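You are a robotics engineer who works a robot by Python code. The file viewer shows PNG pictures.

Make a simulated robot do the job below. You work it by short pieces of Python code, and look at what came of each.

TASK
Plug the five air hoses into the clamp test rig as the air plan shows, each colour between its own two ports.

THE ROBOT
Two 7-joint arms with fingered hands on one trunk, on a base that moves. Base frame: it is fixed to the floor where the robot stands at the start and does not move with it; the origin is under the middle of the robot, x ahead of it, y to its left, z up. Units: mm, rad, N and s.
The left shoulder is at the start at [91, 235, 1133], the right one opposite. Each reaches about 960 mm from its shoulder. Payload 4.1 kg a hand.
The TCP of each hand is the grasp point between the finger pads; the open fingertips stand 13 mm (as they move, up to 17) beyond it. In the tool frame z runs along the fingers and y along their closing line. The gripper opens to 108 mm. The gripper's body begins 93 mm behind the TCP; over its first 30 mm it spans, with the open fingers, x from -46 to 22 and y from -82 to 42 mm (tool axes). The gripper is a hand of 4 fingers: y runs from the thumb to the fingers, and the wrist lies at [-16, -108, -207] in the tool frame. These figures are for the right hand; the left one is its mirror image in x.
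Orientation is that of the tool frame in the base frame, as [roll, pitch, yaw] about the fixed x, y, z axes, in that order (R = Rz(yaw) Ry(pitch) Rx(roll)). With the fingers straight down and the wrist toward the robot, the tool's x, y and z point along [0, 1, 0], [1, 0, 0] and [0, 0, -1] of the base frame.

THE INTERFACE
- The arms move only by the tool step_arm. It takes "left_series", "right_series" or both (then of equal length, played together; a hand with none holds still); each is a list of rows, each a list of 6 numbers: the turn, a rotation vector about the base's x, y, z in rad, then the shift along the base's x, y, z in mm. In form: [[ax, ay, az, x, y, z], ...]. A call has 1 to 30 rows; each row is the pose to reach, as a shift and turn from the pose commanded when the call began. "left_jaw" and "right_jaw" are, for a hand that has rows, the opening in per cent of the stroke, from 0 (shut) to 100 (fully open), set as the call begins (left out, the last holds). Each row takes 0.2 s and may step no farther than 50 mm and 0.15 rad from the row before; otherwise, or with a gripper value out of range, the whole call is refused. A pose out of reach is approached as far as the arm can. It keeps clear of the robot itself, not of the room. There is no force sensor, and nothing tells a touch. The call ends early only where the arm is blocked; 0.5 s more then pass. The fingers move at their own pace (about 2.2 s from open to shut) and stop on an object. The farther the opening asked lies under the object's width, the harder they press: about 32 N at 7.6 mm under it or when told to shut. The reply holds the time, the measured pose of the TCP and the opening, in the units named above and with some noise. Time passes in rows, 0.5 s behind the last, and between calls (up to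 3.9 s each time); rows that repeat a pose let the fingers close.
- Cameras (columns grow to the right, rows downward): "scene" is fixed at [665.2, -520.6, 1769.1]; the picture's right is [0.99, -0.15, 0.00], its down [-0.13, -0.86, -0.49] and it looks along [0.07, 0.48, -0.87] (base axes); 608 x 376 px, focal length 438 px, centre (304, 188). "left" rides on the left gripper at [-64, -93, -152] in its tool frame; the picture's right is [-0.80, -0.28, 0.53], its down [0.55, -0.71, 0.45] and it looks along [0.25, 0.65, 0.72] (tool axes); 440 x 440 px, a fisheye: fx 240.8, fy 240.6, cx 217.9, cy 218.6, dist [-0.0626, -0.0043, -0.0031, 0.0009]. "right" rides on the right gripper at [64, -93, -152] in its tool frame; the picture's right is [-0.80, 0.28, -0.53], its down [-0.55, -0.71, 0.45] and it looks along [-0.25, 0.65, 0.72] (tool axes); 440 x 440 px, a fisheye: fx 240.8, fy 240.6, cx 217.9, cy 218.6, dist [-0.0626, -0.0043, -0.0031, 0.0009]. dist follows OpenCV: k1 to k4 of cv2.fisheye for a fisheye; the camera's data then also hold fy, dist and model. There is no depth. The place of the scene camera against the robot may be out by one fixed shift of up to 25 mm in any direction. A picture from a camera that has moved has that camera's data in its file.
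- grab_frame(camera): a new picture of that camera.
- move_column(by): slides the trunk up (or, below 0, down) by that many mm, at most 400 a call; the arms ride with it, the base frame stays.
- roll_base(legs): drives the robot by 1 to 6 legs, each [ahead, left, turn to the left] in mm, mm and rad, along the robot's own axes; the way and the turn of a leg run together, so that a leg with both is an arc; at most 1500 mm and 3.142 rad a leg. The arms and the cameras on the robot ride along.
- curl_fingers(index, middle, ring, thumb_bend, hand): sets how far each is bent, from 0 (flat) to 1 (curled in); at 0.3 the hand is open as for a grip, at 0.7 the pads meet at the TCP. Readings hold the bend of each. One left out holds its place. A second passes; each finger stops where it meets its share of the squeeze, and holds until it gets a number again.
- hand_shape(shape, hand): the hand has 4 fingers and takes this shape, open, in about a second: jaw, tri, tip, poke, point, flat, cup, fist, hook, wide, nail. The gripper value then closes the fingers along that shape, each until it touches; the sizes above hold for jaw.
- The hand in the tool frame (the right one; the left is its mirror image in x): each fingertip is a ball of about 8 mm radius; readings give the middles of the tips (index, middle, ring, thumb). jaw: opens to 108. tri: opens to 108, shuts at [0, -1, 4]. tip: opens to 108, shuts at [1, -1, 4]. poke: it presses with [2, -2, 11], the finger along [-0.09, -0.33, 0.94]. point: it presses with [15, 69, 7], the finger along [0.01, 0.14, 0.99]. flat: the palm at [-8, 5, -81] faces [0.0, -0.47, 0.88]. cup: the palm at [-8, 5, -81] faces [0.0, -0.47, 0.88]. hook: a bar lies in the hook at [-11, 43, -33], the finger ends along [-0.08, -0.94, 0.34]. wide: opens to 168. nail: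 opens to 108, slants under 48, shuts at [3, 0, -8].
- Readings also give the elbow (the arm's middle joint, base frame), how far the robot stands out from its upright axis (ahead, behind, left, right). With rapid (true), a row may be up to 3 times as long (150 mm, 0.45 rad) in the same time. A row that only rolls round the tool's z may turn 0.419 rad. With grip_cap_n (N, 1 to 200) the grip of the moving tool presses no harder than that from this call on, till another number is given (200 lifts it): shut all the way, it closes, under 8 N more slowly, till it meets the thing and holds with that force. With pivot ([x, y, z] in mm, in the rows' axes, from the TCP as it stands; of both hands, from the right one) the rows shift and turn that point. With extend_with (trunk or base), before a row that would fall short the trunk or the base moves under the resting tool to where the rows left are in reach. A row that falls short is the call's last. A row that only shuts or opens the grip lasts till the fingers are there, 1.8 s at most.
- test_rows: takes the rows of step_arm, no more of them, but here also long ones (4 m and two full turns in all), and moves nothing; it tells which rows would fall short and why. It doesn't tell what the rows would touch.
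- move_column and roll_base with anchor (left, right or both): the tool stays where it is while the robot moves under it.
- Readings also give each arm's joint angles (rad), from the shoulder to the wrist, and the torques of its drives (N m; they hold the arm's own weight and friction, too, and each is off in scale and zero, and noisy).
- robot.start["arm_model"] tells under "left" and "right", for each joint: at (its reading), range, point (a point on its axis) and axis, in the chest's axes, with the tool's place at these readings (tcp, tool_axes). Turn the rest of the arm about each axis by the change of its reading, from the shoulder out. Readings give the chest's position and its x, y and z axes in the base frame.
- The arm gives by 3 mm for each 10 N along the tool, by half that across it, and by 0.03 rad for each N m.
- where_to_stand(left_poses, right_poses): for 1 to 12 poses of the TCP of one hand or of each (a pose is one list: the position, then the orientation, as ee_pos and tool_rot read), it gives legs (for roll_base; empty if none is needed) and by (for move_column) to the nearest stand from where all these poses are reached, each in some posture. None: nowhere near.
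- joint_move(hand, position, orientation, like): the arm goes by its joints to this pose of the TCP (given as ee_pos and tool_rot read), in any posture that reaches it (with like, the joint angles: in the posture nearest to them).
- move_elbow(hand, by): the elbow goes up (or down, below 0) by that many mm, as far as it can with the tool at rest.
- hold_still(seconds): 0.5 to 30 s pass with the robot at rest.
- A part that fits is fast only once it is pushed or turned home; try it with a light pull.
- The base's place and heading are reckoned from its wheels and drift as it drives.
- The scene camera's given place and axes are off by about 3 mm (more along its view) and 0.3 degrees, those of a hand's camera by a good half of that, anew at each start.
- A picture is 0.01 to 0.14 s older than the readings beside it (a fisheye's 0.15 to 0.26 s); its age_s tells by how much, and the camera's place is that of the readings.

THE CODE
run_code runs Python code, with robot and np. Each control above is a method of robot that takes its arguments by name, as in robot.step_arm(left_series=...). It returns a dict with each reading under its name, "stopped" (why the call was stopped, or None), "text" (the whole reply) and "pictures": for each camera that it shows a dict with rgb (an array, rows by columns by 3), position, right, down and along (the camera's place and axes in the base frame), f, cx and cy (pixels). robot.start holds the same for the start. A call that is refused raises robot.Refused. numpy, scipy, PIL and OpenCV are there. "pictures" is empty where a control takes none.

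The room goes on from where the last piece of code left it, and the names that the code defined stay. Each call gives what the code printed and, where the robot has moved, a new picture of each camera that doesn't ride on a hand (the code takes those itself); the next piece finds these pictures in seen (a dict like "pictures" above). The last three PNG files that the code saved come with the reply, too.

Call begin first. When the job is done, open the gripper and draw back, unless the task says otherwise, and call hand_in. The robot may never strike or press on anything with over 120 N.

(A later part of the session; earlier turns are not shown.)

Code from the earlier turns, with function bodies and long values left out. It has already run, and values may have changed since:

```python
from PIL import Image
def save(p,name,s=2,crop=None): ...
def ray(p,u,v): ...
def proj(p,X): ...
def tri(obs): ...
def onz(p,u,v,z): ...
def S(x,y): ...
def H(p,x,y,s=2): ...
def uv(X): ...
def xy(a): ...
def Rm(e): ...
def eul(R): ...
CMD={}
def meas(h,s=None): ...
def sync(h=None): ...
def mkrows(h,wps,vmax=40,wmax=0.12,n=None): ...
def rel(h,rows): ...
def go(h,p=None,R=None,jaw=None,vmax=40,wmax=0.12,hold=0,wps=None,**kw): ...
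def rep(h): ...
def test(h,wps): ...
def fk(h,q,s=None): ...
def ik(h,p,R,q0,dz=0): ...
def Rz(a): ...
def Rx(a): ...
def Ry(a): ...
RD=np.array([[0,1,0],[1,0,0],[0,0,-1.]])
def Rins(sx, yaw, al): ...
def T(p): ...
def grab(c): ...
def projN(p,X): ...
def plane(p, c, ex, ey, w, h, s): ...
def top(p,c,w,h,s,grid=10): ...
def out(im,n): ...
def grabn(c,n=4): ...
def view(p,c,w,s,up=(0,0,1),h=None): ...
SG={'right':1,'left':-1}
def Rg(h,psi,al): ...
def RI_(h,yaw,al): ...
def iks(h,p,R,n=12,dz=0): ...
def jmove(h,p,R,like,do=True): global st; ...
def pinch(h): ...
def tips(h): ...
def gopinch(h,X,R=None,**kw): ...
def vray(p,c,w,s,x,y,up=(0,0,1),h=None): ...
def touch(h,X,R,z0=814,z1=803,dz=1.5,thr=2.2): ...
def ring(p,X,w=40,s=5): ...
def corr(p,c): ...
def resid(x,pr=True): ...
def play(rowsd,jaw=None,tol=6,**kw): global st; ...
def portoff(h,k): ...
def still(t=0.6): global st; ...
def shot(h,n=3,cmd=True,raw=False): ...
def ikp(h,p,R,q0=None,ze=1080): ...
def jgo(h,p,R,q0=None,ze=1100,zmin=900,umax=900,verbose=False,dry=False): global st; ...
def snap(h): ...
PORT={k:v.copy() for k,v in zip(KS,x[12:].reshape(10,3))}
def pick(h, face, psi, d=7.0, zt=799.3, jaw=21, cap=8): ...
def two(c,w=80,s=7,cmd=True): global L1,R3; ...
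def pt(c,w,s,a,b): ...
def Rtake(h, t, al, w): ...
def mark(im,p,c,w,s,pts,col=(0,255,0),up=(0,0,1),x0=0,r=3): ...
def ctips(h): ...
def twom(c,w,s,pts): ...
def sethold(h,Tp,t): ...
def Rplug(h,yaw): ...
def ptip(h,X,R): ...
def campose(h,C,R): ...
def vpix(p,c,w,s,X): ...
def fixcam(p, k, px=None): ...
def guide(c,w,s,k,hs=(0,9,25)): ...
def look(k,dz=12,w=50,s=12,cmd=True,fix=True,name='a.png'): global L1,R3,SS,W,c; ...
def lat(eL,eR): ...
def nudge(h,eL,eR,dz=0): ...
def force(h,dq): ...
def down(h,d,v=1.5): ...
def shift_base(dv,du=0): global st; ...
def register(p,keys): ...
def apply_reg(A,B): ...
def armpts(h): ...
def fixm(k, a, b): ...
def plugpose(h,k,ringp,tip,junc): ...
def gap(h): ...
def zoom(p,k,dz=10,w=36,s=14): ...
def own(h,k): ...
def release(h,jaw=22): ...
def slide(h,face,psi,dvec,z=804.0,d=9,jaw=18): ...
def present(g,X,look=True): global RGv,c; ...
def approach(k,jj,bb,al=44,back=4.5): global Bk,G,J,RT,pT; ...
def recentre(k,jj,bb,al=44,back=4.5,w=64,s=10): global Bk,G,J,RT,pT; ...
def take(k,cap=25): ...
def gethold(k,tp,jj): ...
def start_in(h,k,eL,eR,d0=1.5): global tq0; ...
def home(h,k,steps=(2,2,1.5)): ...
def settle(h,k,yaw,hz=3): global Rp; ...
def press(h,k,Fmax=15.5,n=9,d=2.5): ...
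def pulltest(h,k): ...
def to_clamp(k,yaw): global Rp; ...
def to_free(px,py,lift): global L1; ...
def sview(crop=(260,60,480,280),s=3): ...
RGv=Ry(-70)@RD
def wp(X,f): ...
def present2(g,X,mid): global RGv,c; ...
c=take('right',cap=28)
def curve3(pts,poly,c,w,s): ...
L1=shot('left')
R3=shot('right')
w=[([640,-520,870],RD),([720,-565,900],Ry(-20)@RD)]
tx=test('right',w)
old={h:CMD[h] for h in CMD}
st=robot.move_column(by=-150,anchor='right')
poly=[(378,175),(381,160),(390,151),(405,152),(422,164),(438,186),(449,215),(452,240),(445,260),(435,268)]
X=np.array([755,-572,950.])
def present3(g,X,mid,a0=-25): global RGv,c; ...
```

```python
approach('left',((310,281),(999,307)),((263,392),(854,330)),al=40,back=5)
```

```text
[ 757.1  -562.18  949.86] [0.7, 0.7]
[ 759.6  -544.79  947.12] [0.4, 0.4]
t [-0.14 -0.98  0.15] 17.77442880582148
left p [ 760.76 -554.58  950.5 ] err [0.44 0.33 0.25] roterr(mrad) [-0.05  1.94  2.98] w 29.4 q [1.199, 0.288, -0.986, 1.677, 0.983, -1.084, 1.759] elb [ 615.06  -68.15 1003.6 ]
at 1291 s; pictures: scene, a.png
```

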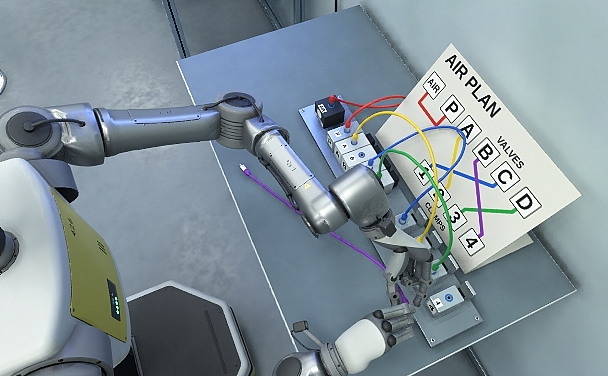

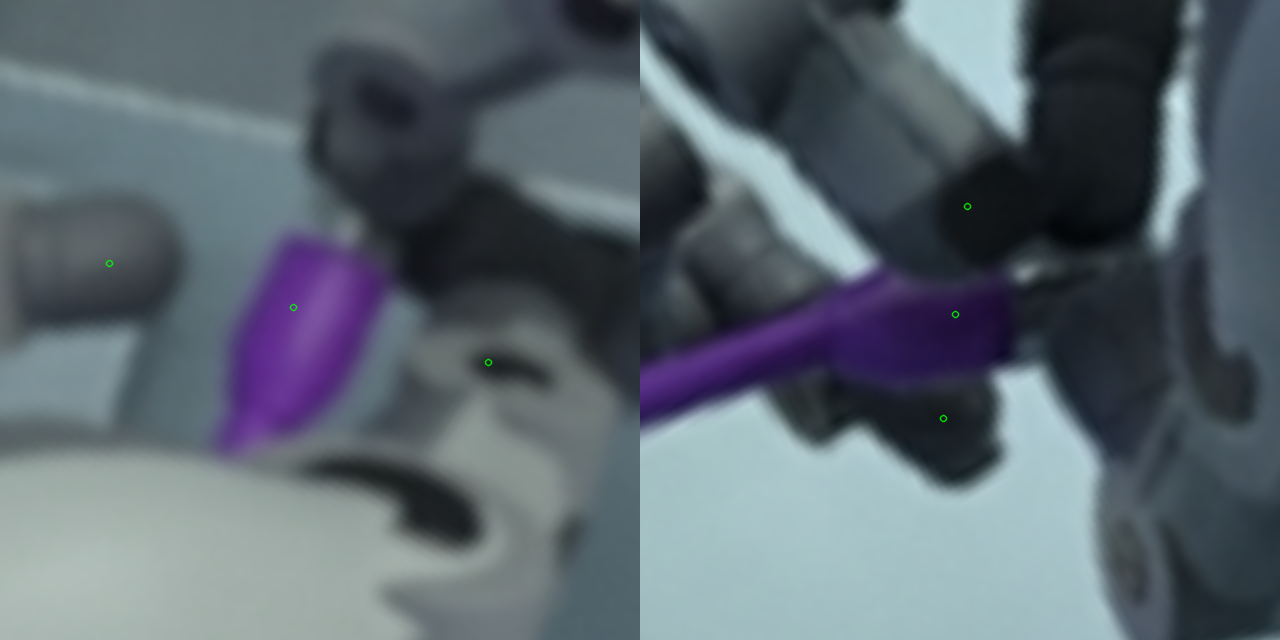

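```python
recentre('left',((327,272),(1012,314)),((257,420),(832,338)),al=40,back=5)
```

```text
[ 755.39 -562.3   948.8 ] [0.3, 0.3]
[ 758.77 -545.2   946.4 ] [0.5, 0.5]
t [-0.19 -0.97  0.14] 17.594573326731346
move [-1.34 -0.31 -0.91] [ 1.   -0.41 -2.99]
at 1294 s; pictures: scene, a.png
```

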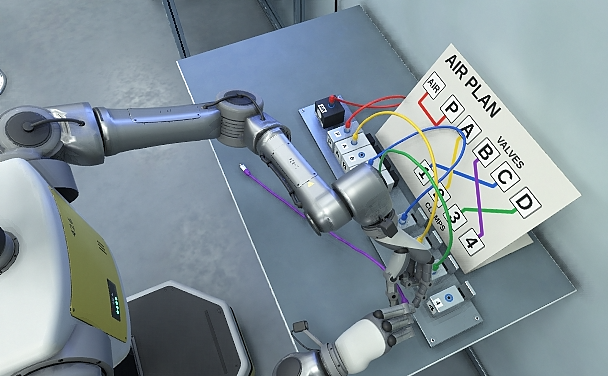

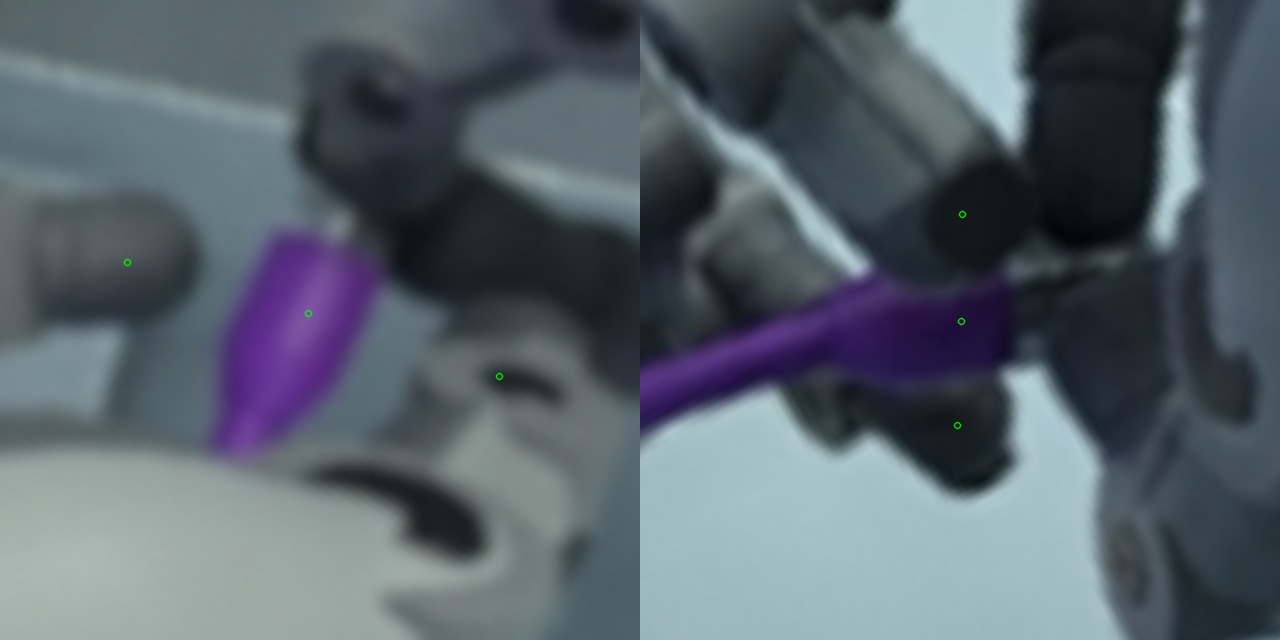

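```python
c=take('left',cap=28)
```

```text
3.1 [[-0.6, 8.7, 5.0], [8.3, -2.6, -62.9], [26.9, -4.3, -70.5], [-0.5, -11.2, 1.4]]
3.4 [[-0.6, 8.7, 5.0], [8.3, -2.6, -62.9], [26.9, -4.3, -70.5], [-1.3, -12.5, 2.0]]
at 1302 s; pictures: scene, a.png
```

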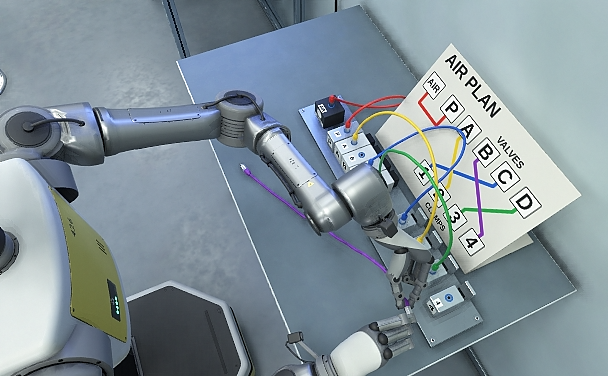

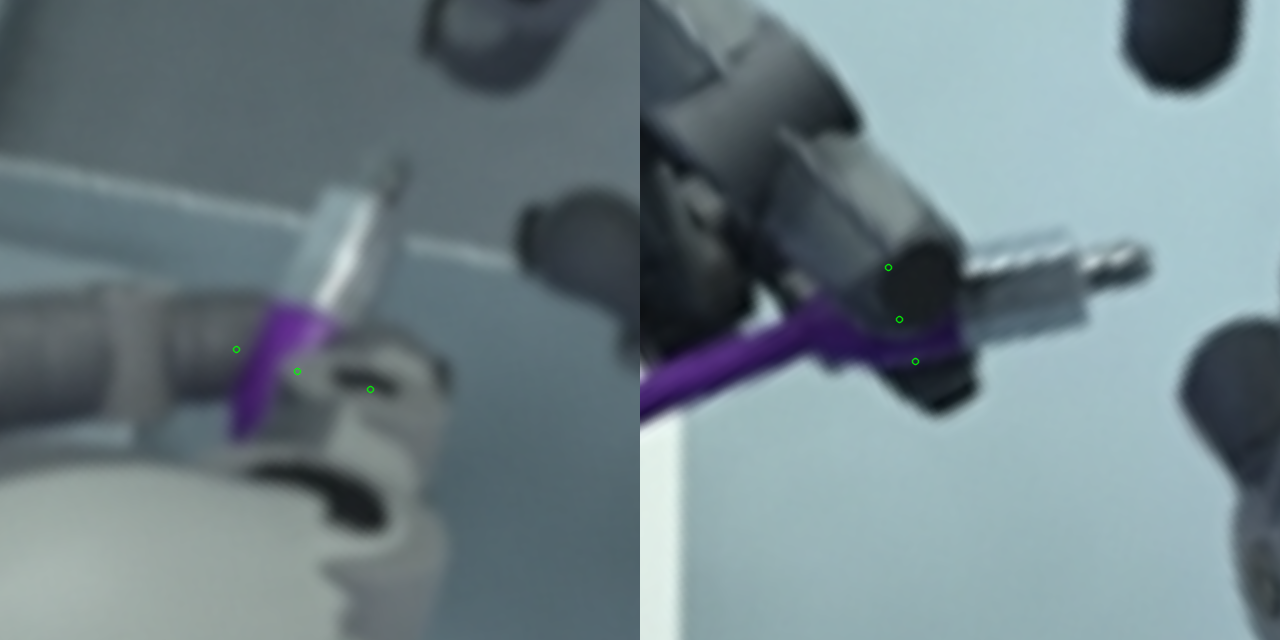

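```python
gethold('left',((390,168),(1148,262)),((305,333),(957,301)))
out(np.array(Image.fromarray(np.hstack([np.asarray(L1['rgb']),np.asarray(R3['rgb'])]).astype(np.uint8)).resize((1320,660),Image.LANCZOS)),'a.png')
```

```text
[ 749.53 -586.48  954.38] [1.5, 1.5]
[ 755.99 -563.48  949.89] [1.4, 1.4]
24.307705800302696
hold (array([-24.84,  -3.22,  21.55]), array([-0.78, -0.09,  0.62])) alpha 38.622456849666975
at 1302 s; pictures: a.png
```

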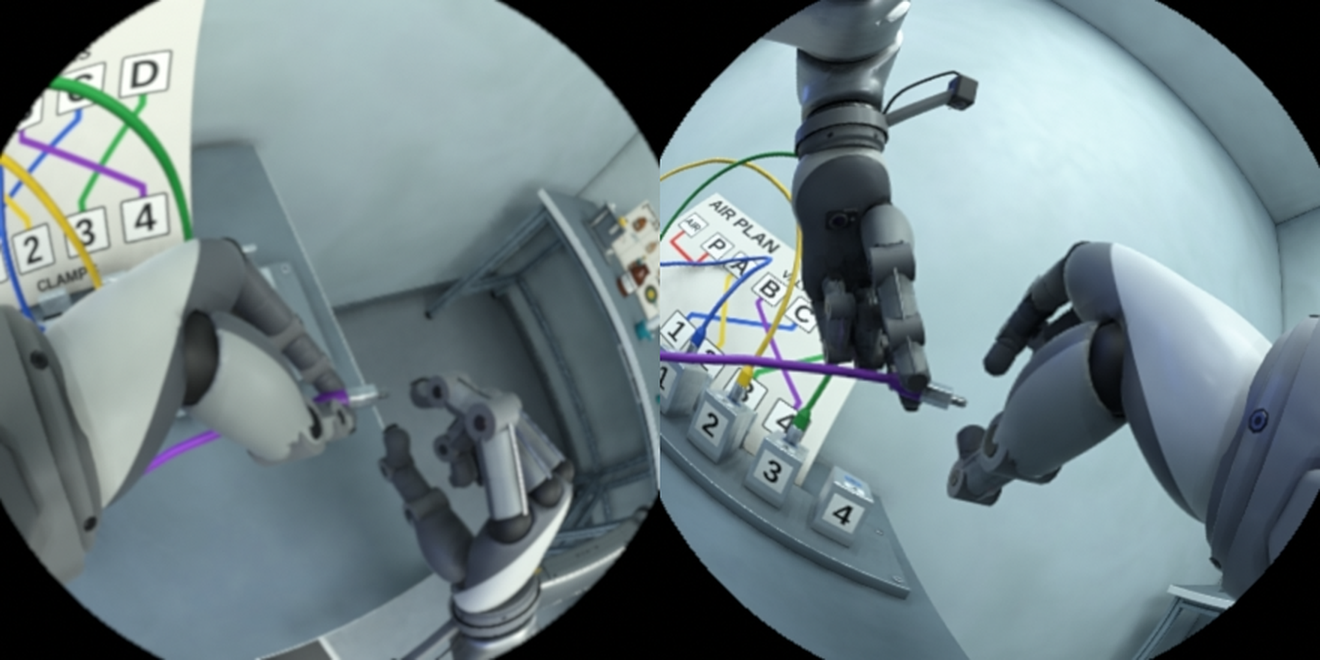

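```python
e1=onz(L1,360,126,850); e2=onz(L1,436,290,850); print(e1,e2); assert max(e1[1],e2[1])<-1100
k='4'; to_clamp(k,15)
```

```text
[ 1030.83 -1339.34   850.  ] [  346.17 -1310.27   850.  ]
left p [ 870.97 -572.17  926.5 ] err [0.38 0.21 0.67] roterr(mrad) [ 2.14 -3.9   4.85] w 3.2 q [1.676, 0.126, -1.728, 1.356, 0.414, -0.946, 0.764] elb [ 621.12 -182.11 1143.8 ]
left elbow [ 621.11 -184.21 1143.06] wrist [ 683.93 -508.53 1060.77] [ 728.21 -530.55 1036.69] cam [ 688.04 -533.78  963.15]
[[-1.2, 8.9, 4.9], [8.3, -2.6, -62.9], [26.9, -4.3, -70.5], [-1.3, -12.5, 2.0]]
ik [ 0.56  1.48 -0.62  1.87  1.3  -0.28 -1.08] 0.0 0.64 path [ 767.56 -801.53  972.38] [ 874.56 -773.32 1001.1 ]
right p [ 966.05 -715.8   949.2 ] err [ 1.49 -1.01  0.91] roterr(mrad) [ 0.51 -0.69  0.31] w 9.6 q [0.764, 1.182, -0.721, 1.682, 1.061, -0.405, -0.983] elb [ 428.26 -864.07 1029.  ]
right elbow [ 427.67 -867.25 1027.52] wrist [ 756.76 -773.68 1055.  ] [ 803.9  -752.13 1036.6 ] cam [ 781.66 -761.72  952.81]
at 1321 s; pictures: scene, a.png
```

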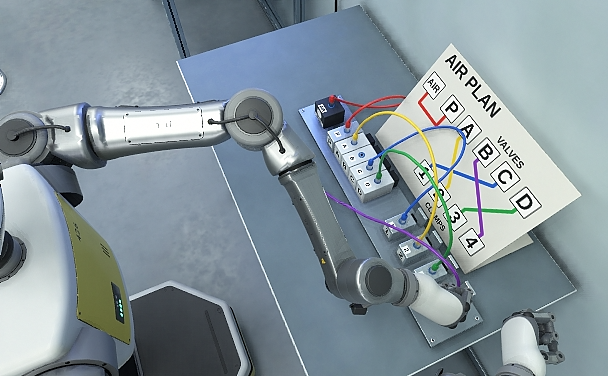

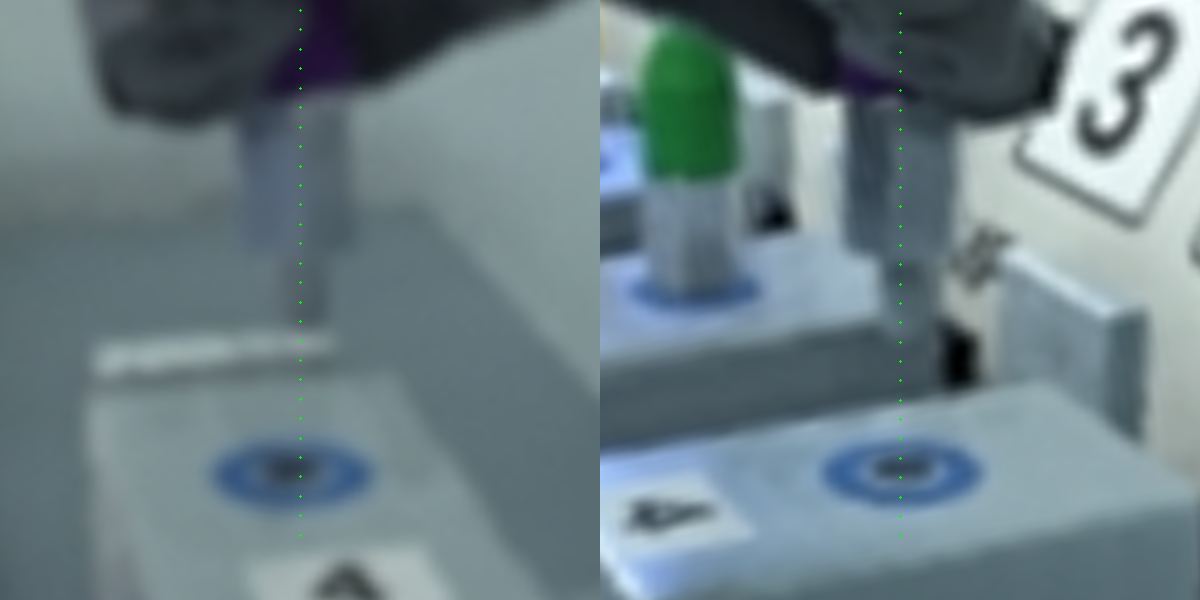

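```python
plugpose('left',k,((293,473),(902,472)),((304,320),(906,328)),((292,76),(898,80)))
settle('left',k,15)
```

```text
cam shift [ 0.2  -0.78  0.78]
cam shift [-0.05  0.36  0.67]
[-0.07 -1.2  16.46] [0.2, 0.2]
[-0.36  0.08 41.57] [0.2, 0.2]
len 25.14211989492878
axis [ 0.01 -0.05 -1.  ]
hold (array([-24.85,  -2.07,  20.97]), array([-0.78, -0.04,  0.62])) alpha 38.439071205916406
at 1324 s; pictures: scene, a.png
```

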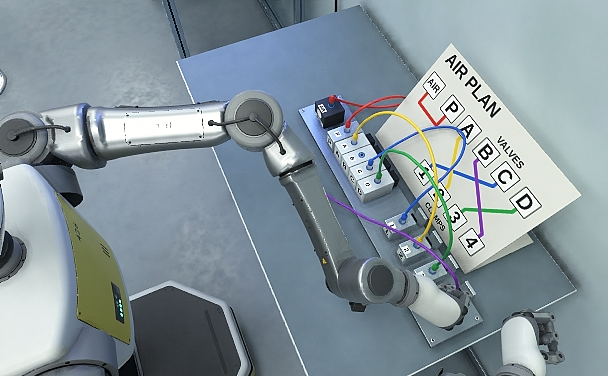

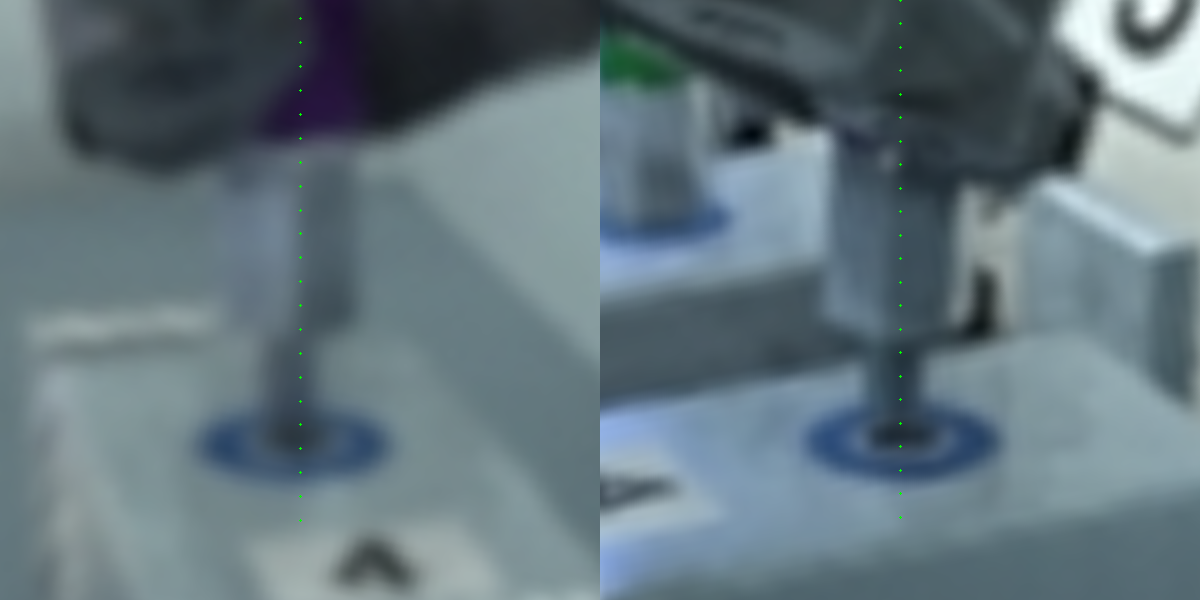

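```python
nudge('left',-0.3,-0.75); look(k,fix=False)
```

```text
nudge [ 0.61 -0.46  0.  ]
at 1325 s; pictures: scene, a.png
```

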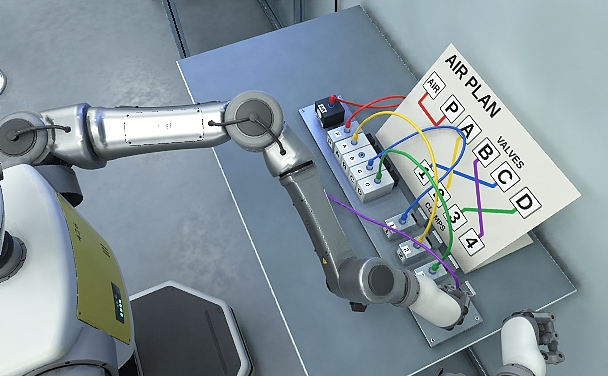

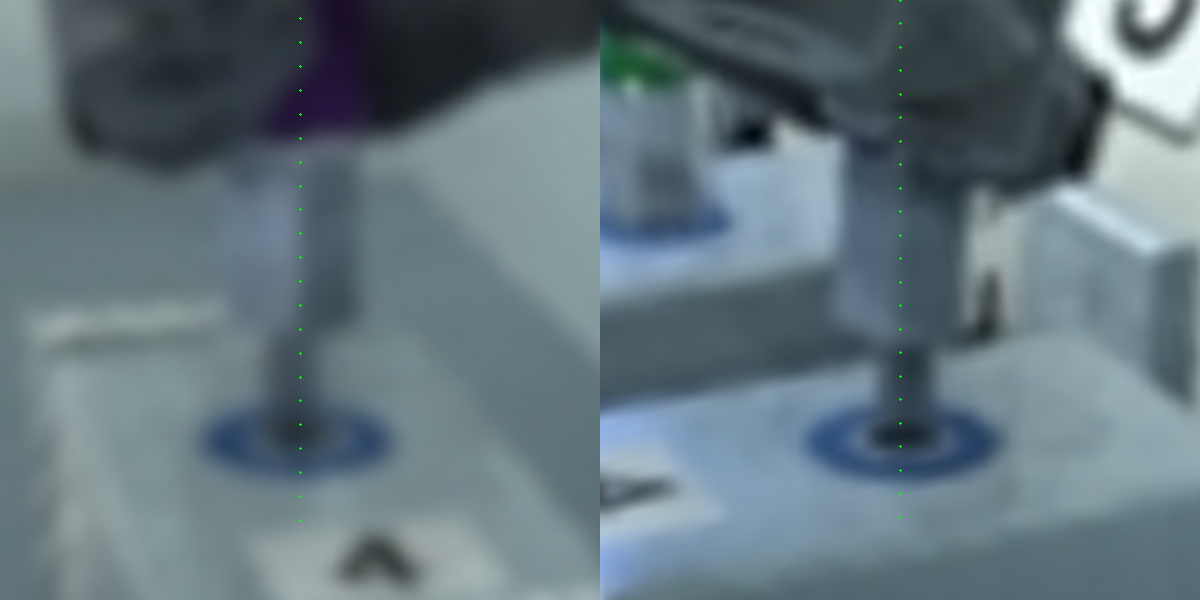

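```python
start_in('left',k,-0.25,0.2)
```

```text
err [-0.91 -0.11  0.54] dtq [-1.7  -0.46 -1.72  0.94  0.38  0.22  0.02] F [-0.87  0.86 -2.72] tips [ -1.    7.    4.3  -1.3 -12.5   2. ]
err [-0.45  0.08  3.34] dtq [-3.85 -1.87 -4.17  1.57  1.01  0.49  0.31] F [-0.36  0.19 -7.34] tips [ -1.    7.    4.3  -1.3 -12.5   2. ]
at 1330 s; pictures: scene, a.png
```

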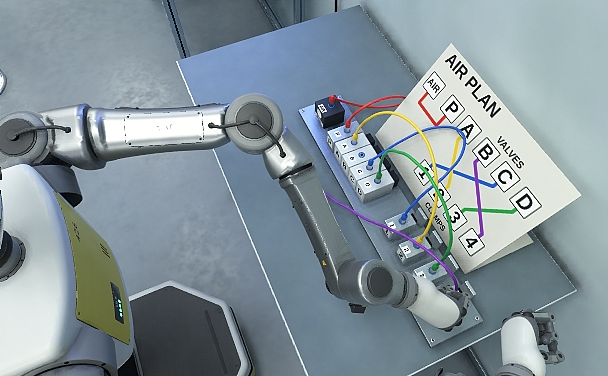

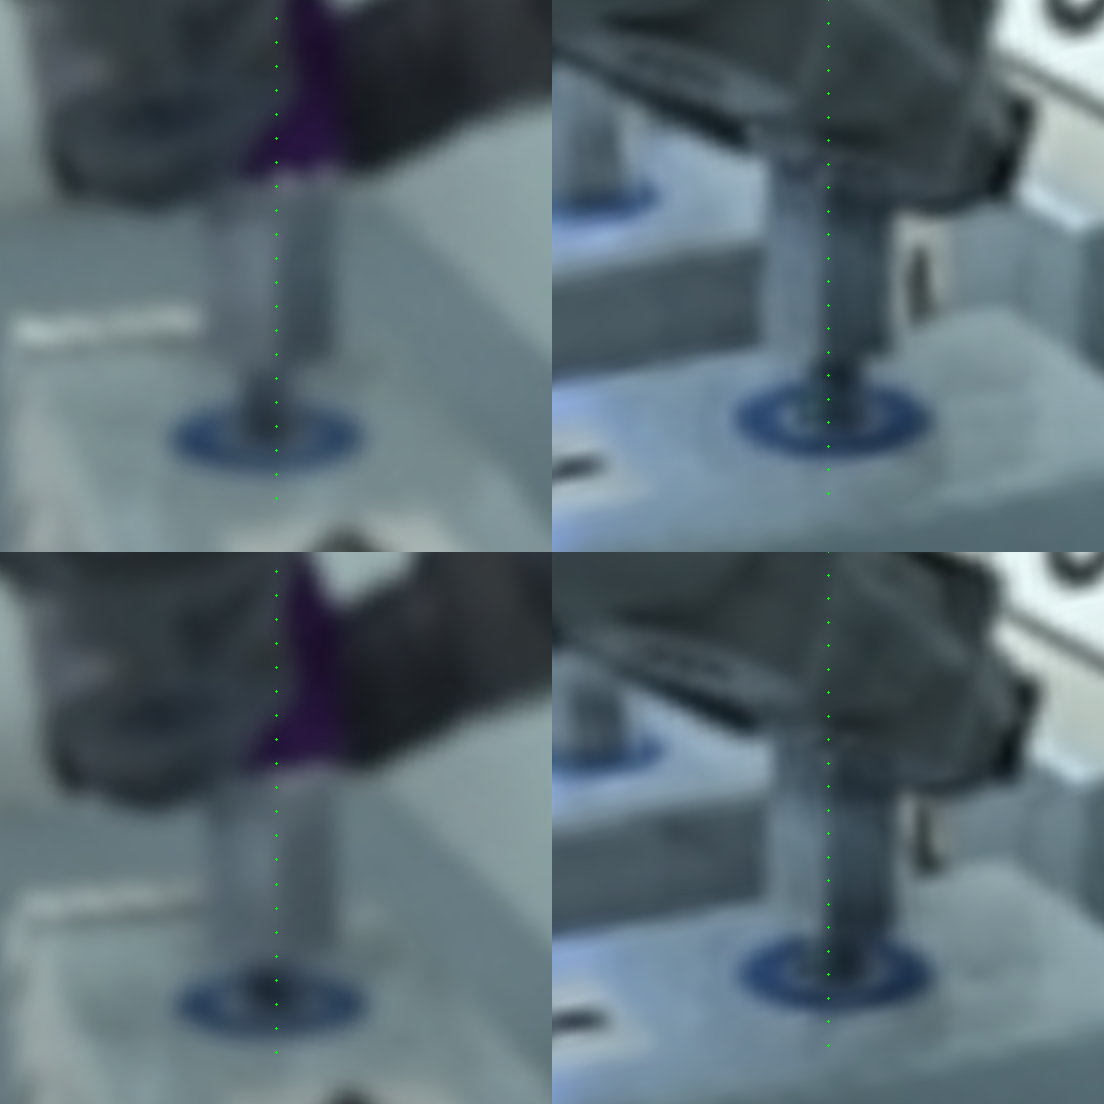

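```python
a=press('left',k,Fmax=16); b=pulltest('left',k); out(np.vstack([a,b]),'a.png')
```

```text
err [-0.   -0.57  2.34] dtq [-5.35 -2.06 -5.56  1.3   1.39  0.73  0.34] F [  2.37  -1.36 -10.91] tips [ -1.    7.    4.3  -1.3 -12.5   2. ]
err [-1.29 -0.73  4.44] dtq [-4.42 -2.31 -4.59  1.24  1.18  0.69  0.31] F [ 1.67 -1.63 -9.24] tips [ -1.    7.    4.3   0.4 -12.5   2.7]
err [-0.5  -0.12  5.34] dtq [-5.75 -2.49 -5.79  2.13  1.54  0.86  0.24] F [  0.25  -0.31 -11.02] tips [ -1.    7.    4.3   0.4 -12.5   2.7]
err [-0.96  0.11  7.34] dtq [-7.34 -2.88 -7.87  2.43  2.04  0.96  0.41] F [  0.75  -0.04 -14.32] tips [ -1.    7.    4.3   0.7 -11.7   2.1]
err [-0.21 -0.2   7.14] dtq [-8.64 -4.62 -9.63  2.16  2.4   1.17  0.4 ] F [  3.29  -2.81 -18.4 ] tips [ -1.    7.    4.3  -0.8 -11.6   2.6]
err [-0.07  0.7   1.8 ] dtq [-2.   -0.32 -2.43  0.55  0.36  0.05  0.15] F [ 0.12  0.8  -3.53] tips [ -1.    7.    4.3  -0.8 -11.6   2.6]
err [ 0.34  0.69 -0.2 ] dtq [ 1.08  0.68  0.54 -0.31 -0.34 -0.37 -0.08] F [-0.82  1.27  2.37] tips [ -1.    7.    4.3  -0.8 -11.6   2.6]
at 1342 s; pictures: scene, a.png
```

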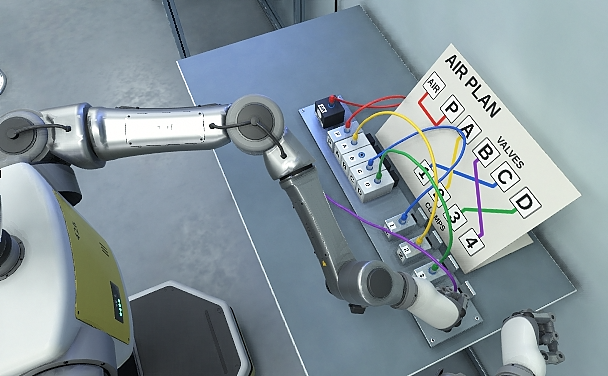

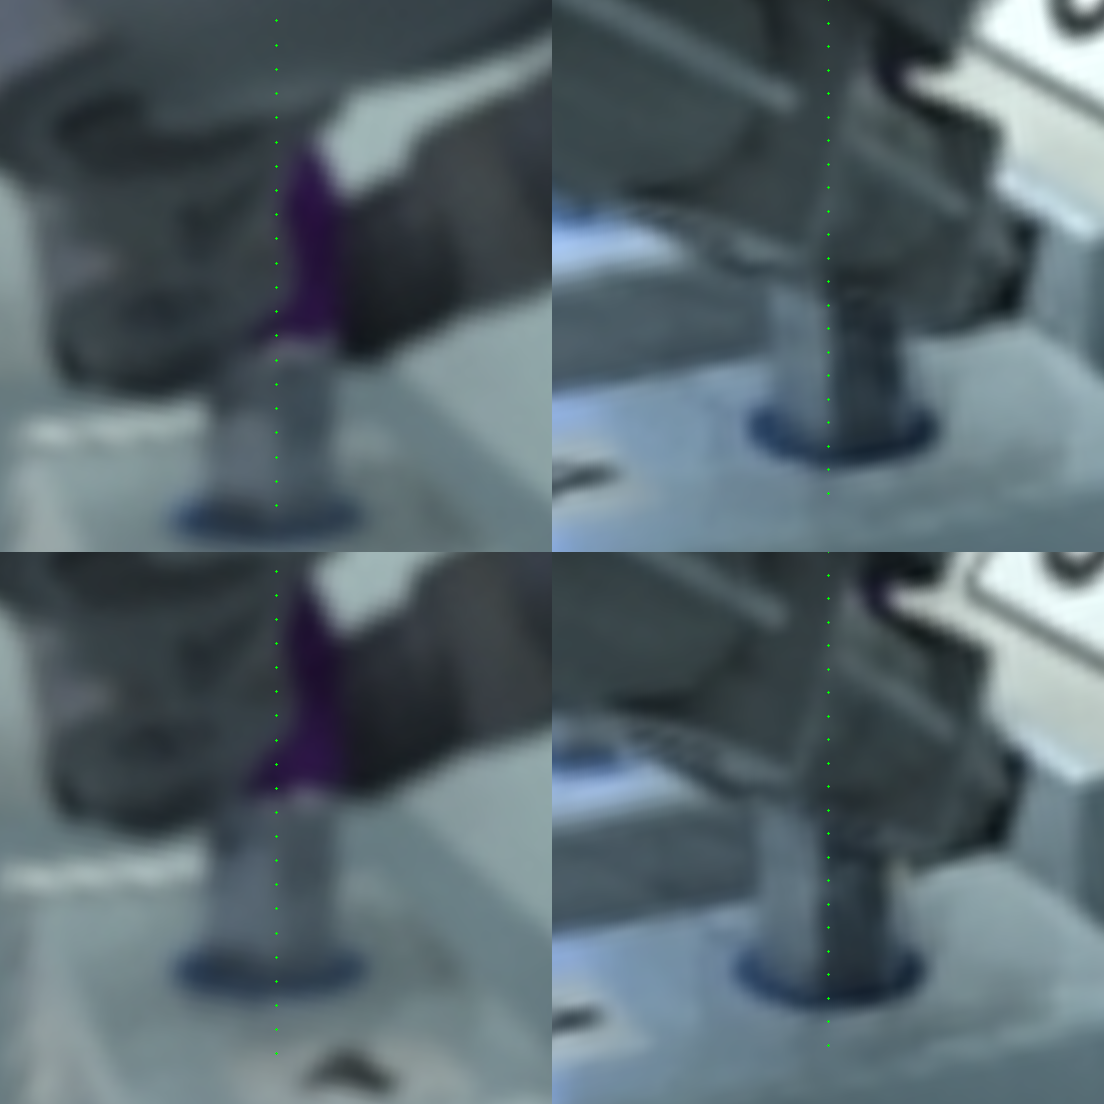

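```python
down('left',-2.2); look(k,fix=False,w=46)
```

```text
err [-0.42 -0.56 -0.8 ] dtq [ 4.64  2.56  3.88 -0.56 -1.25 -0.73 -0.2 ] F [-3.63  3.42 10.02] tips [ -1.8   7.7   4.6  -0.8 -11.6   2.6]
at 1345 s; pictures: scene, a.png
```

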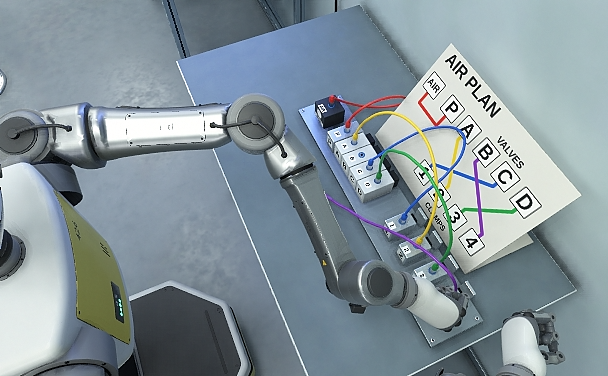

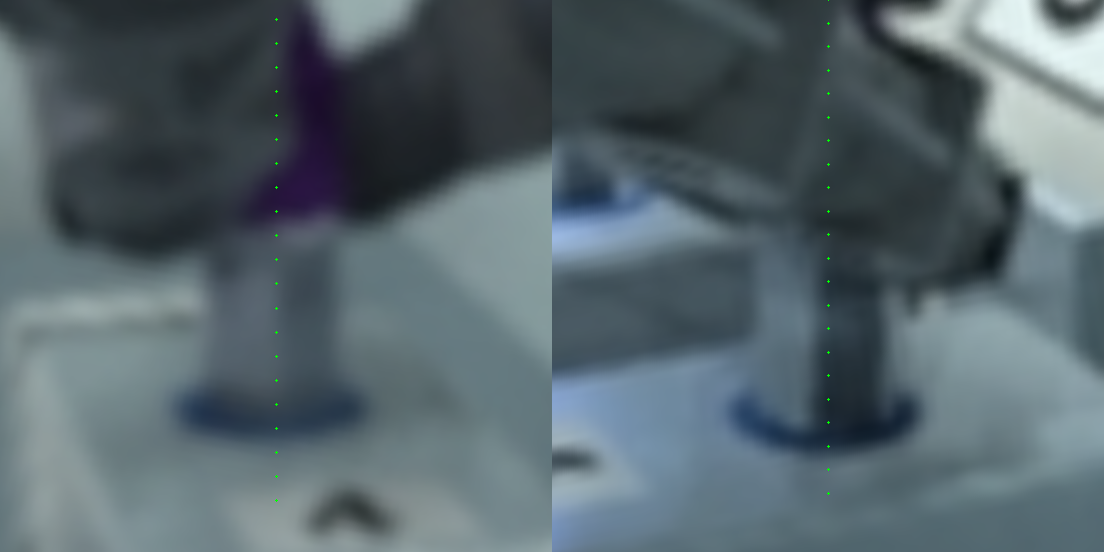

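```python
down('left',9,v=2); release('left')
R3=shot('right');L1=shot('left'); out(np.hstack([view(L1,PORT[k]+[0,0,18],90,6),view(R3,PORT[k]+[0,0,18],90,6)]),'a.png')
go('right',CMD['right'][0]+[-130,-30,50],vmax=25)
go('left',CMD['left'][0]+[-70,0,60],vmax=20); still(); print(CMD)
```

```text
err [-0.04  0.07  6.9 ] dtq [-3.66 -1.54 -4.06  1.6   0.98  0.48  0.23] F [-0.8   0.71 -6.8 ] tips [ -1.5   8.    4.5  -0.8 -11.6   2.6]
err [-0.14 -0.32  0.3 ] dtq [ 2.12  1.33  1.58 -0.51 -0.73 -0.47 -0.01] F [-1.06  1.49  4.55] tips [ -1.5   8.    4.5  -0.8 -11.6   2.6]
{'left': (array([ 725.9 , -585.62,  983.4 ]), array([[ 0.59,  0.29,  0.76],
       [ 0.21, -0.96,  0.2 ],
       [ 0.78,  0.04, -0.62]])), 'right': (array([ 834.56, -744.79,  998.29]), array([[-0.41,  0.26,  0.88],
       [ 0.11,  0.97, -0.23],
       [-0.91,  0.  , -0.42]]))}
at 1361 s; pictures: scene, a.png
```

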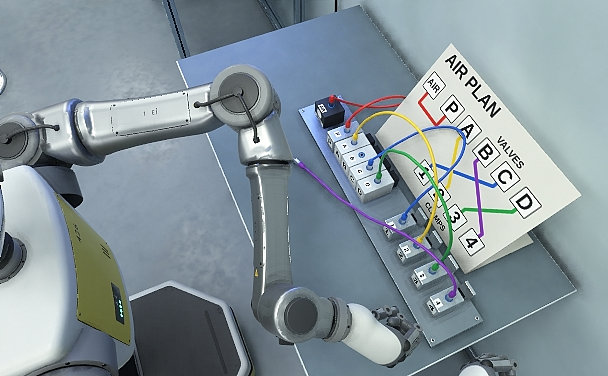

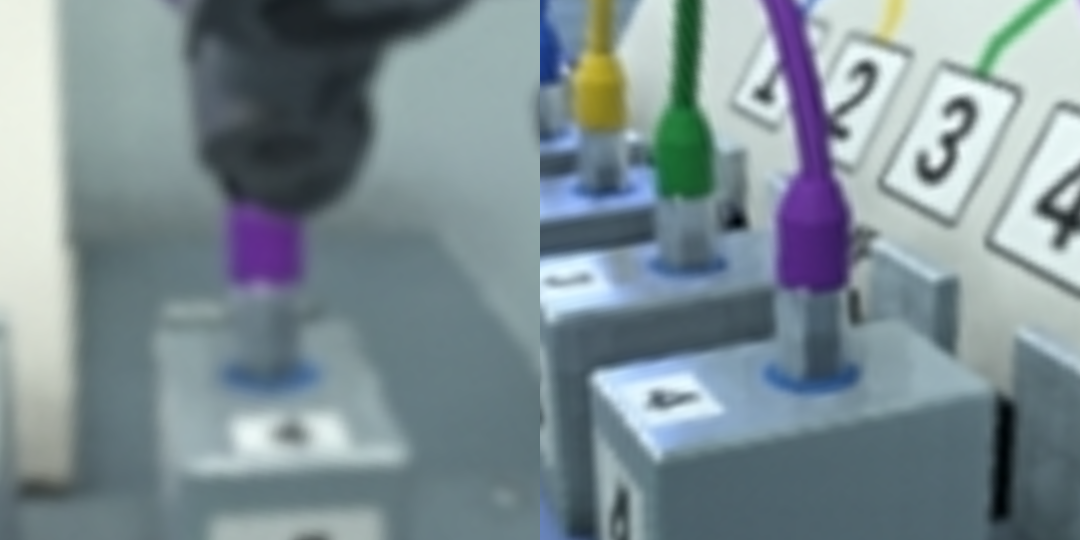

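```python
to_free(293,158,[690,-350,1040])
```

```text
[732.28 -91.37 805.  ]
ik [ 0.96  1.36 -0.81  2.46  1.01 -1.48  1.33] 0.0 0.05 path [ 685.   -349.49  960.  ] [ 725.18  -46.37 1043.48]
left p [711.51 -41.04 875.  ] err [-0.77  0.34  0.  ] roterr(mrad) [1.   0.59 0.68] w 22.1 q [0.909, 1.363, -1.066, 2.438, 0.745, -1.311, 1.419] elb [ 428.6   271.33 1088.3 ]
at 1375 s; pictures: scene, a.png
```

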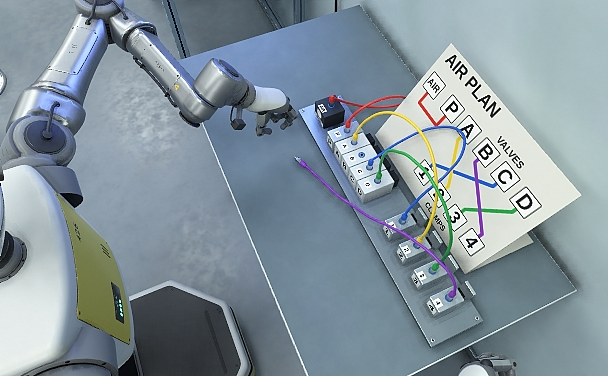

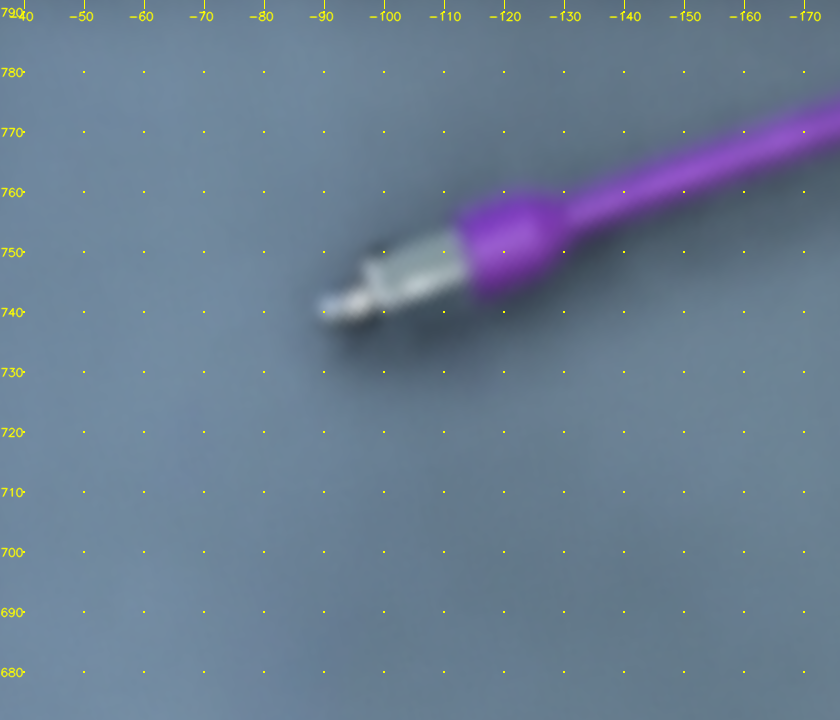

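```python
La=L1
go('left',[762,-68,880],Rg('left',109+180,0),vmax=25); still()
Lb=shot('left'); print(La['position'],Lb['position'])
out(np.hstack([top(La,[745,-110,805.5],70,60,9),top(Lb,[745,-110,805.5],70,60,9)]),'a.png')
```

```text
[ 617.74 -106.13 1025.64] [ 693.69 -160.01 1030.64]
at 1376 s; pictures: scene, a.png
```

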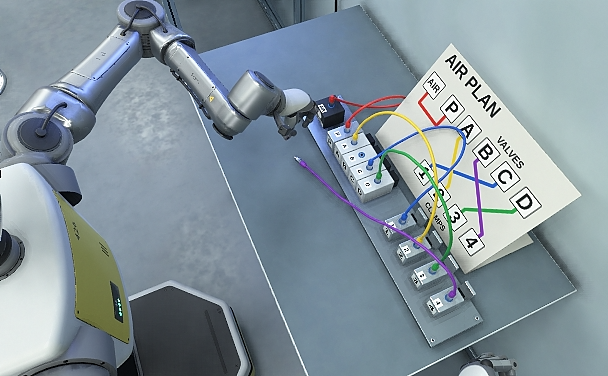

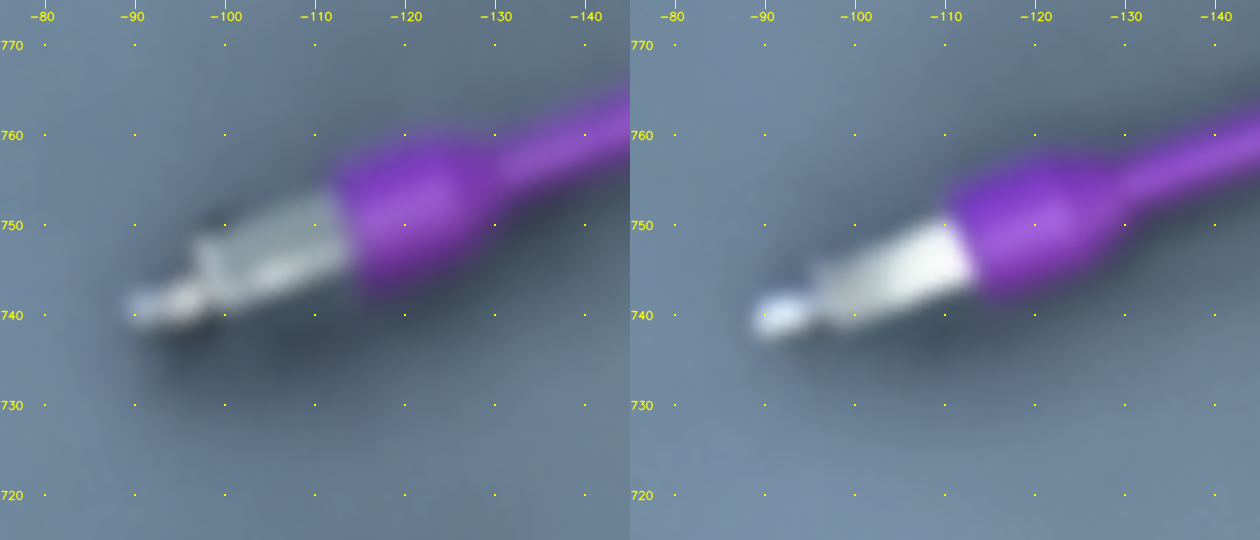

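```python
pick('left',(742.6,-97.0),109,d=7,zt=799.4,jaw=21)
L1=shot('left'); X=CMD['left'][0]; out(view(L1,X+[0,0,3],80,8),'a.png')
```

```text
left p [ 743.82 -101.16  801.2 ] err [-0.28  0.19  1.8 ] roterr(mrad) [3.26 2.81 1.07] w 23.2 q [0.929, 1.005, -1.227, 2.255, 0.543, -1.627, 1.778] elb [ 511.38  196.38 1006.6 ]
dtorque [-1.25  0.06 -2.7  -0.51  0.5   0.23  0.11] [[ 762.11  -97.41  809.36]
 [ 724.89 -108.48  810.23]]
7.8 [[-3.0, 11.7, -8.2], [9.3, -2.3, -63.9], [27.1, -4.4, -70.5], [-1.4, -12.4, -8.4]]
7.2 [[-2.7, 11.6, -8.3], [9.3, -2.3, -63.9], [27.1, -4.4, -70.5], [-2.3, -10.8, -9.8]]
at 1385 s; pictures: scene, a.png
```

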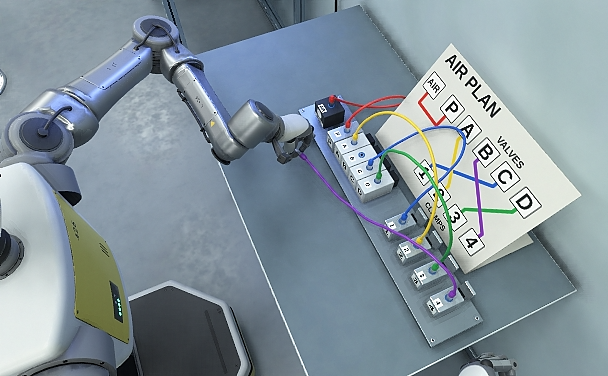

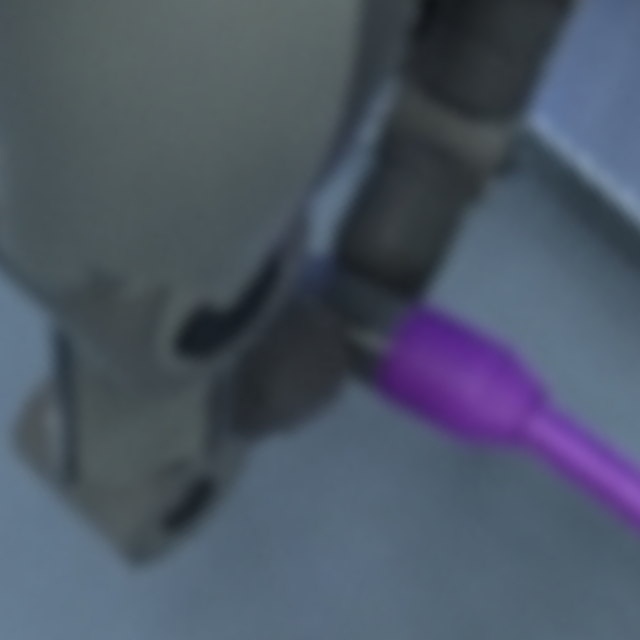

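```python
go('right',[760,-735,1040],vmax=25)
st_=robot.hand_shape(shape='tip',hand='right');go('right',jaw=27,hold=4,grip_cap_n=20)
X=np.array([745,-130,950.])
print(test('left',[((CMD['left'][0]+X)/2,Ry(-25)@RD),(X,Ry(-70)@RD)]))
jgo('left',X,Ry(-70)@RD,q0=[.262,.929,-.78,2.112,-1.126,-1.016,1.792],dry=True)
jgo('right',[700,-420,1060],Ry(20)@Rg('right',90,45),q0=[1.1,.9,-1,2,1.2,-1,1.7],dry=True)
jgo('right',X+[0,-120,40],Ry(20)@Rg('right',90,45),q0=[1.1,.9,-1,2,1.2,-1,1.7],dry=True)
```

```text
every row is in reach
left fingertips at the last pose, as now bent (base frame): [[750.0, 69.0, 963.0], [693.0, 67.0, 970.0], [679.0, 82.0, 970.0], [741.0, 69.0, 942.0]]
ik [ 0.98  1.04 -1.7   2.21 -0.93 -1.69  2.  ] 0.1 0.3 path [ 740.09 -129.91  837.59] [791.54 -85.16 950.04]
ik [ 1.06  1.19 -0.62  2.28  1.54 -1.18  1.7 ] 0.0 0.23 path [ 700.   -734.38 1018.24] [ 757.34 -420.   1060.  ]
ik [ 1.31  0.82 -1.11  2.1   1.15 -1.03  1.99] 0.0 0.41 path [ 745.   -734.38  971.66] [ 795.33 -250.   1042.87]
at 1391 s; pictures: scene
```

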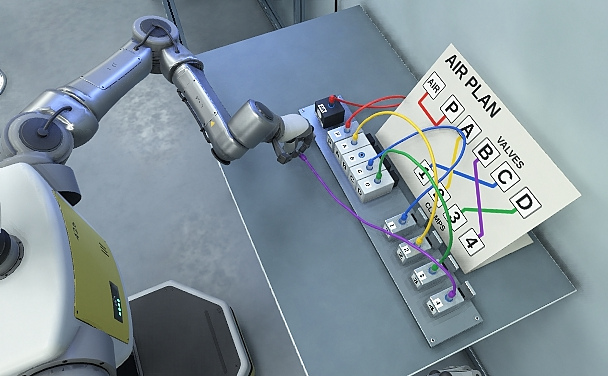

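```python
present3('left',X,[700,-420,1060])
```

```text
left p [ 744.69 -130.56  950.3 ] err [-0.31 -0.56  0.3 ] roterr(mrad) [ 1.01  6.14 -2.32] w 7.8 q [0.737, 1.018, -1.391, 2.22, -0.998, -1.518, 1.845] elb [463.88 216.3  960.2 ]
left elbow [461.44 214.23 961.86] wrist [ 509.21 -112.8   922.35] [ 561.8  -112.81  938.43] cam [ 569.35 -194.53  915.49]
[[-2.6, 10.7, -7.7], [9.3, -2.3, -63.9], [27.1, -4.4, -70.5], [-2.6, -12.5, -9.7]]
ik [ 1.06  1.19 -0.62  2.28  1.54 -1.18  1.7 ] 0.0 0.23 path [ 700.   -734.48 1018.28] [ 757.15 -420.   1060.  ]
right p [ 745.78 -250.51  990.3 ] err [ 0.78 -0.51  0.3 ] roterr(mrad) [ 4.08  1.93 -0.96] w 29.5 q [1.169, 0.733, -0.908, 2.114, 1.117, -1.213, 1.922] elb [ 576.73 -711.5  1039.9 ]
at 1401 s; pictures: scene, a.png
```

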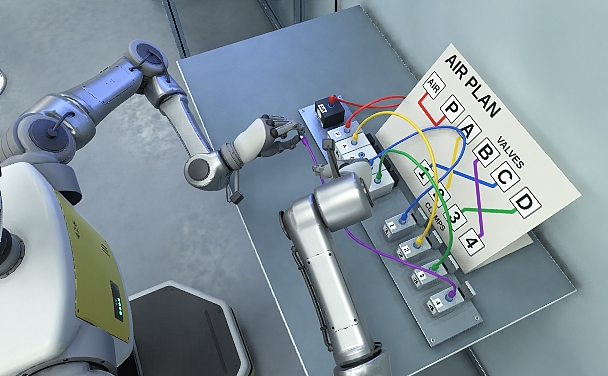

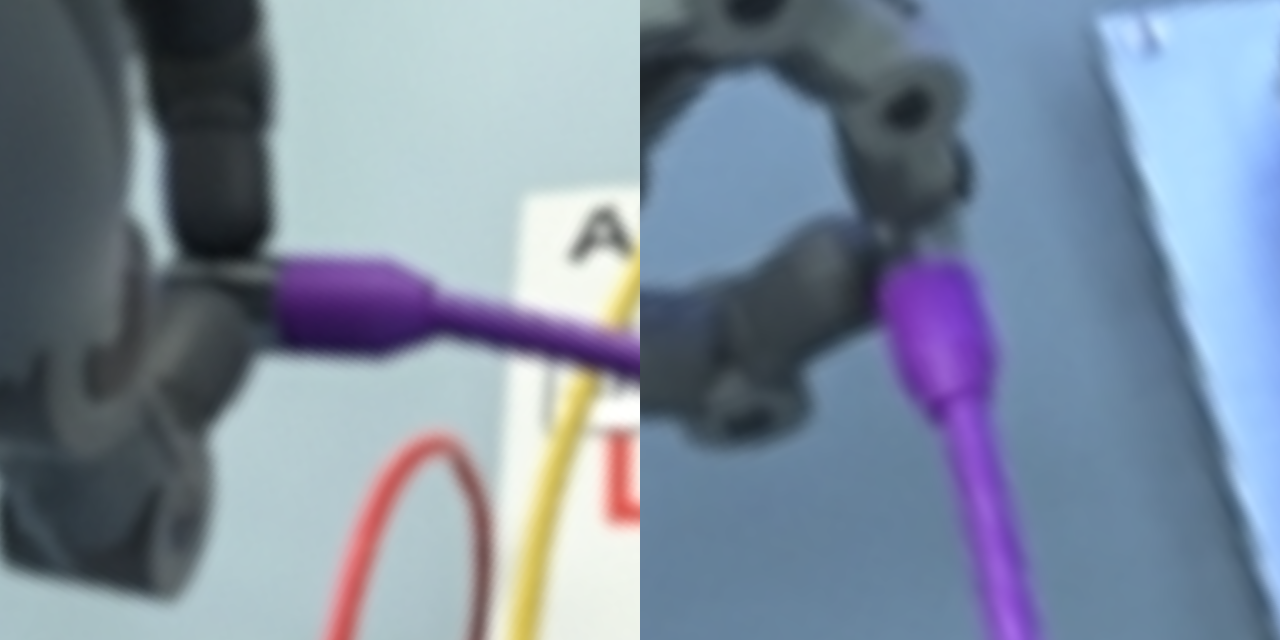

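```python
approach('right',((280,302),(929,292)),((434,311),(959,403)),al=40,back=5)
```

```text
[ 741.69 -140.98  949.74] [0.2, 0.2]
[ 742.67 -159.13  948.46] [1.0, 1.0]
t [-0.05  1.    0.07] 18.215978181844097
right p [ 744.51 -149.19  950.8 ] err [ 0.25 -0.74  0.03] roterr(mrad) [ 2.11  3.79 -2.01] w 29.5 q [1.213, 0.49, -1.016, 1.934, 1.009, -1.183, 1.901] elb [ 605.91 -622.77 1020.4 ]
at 1405 s; pictures: scene, a.png
```

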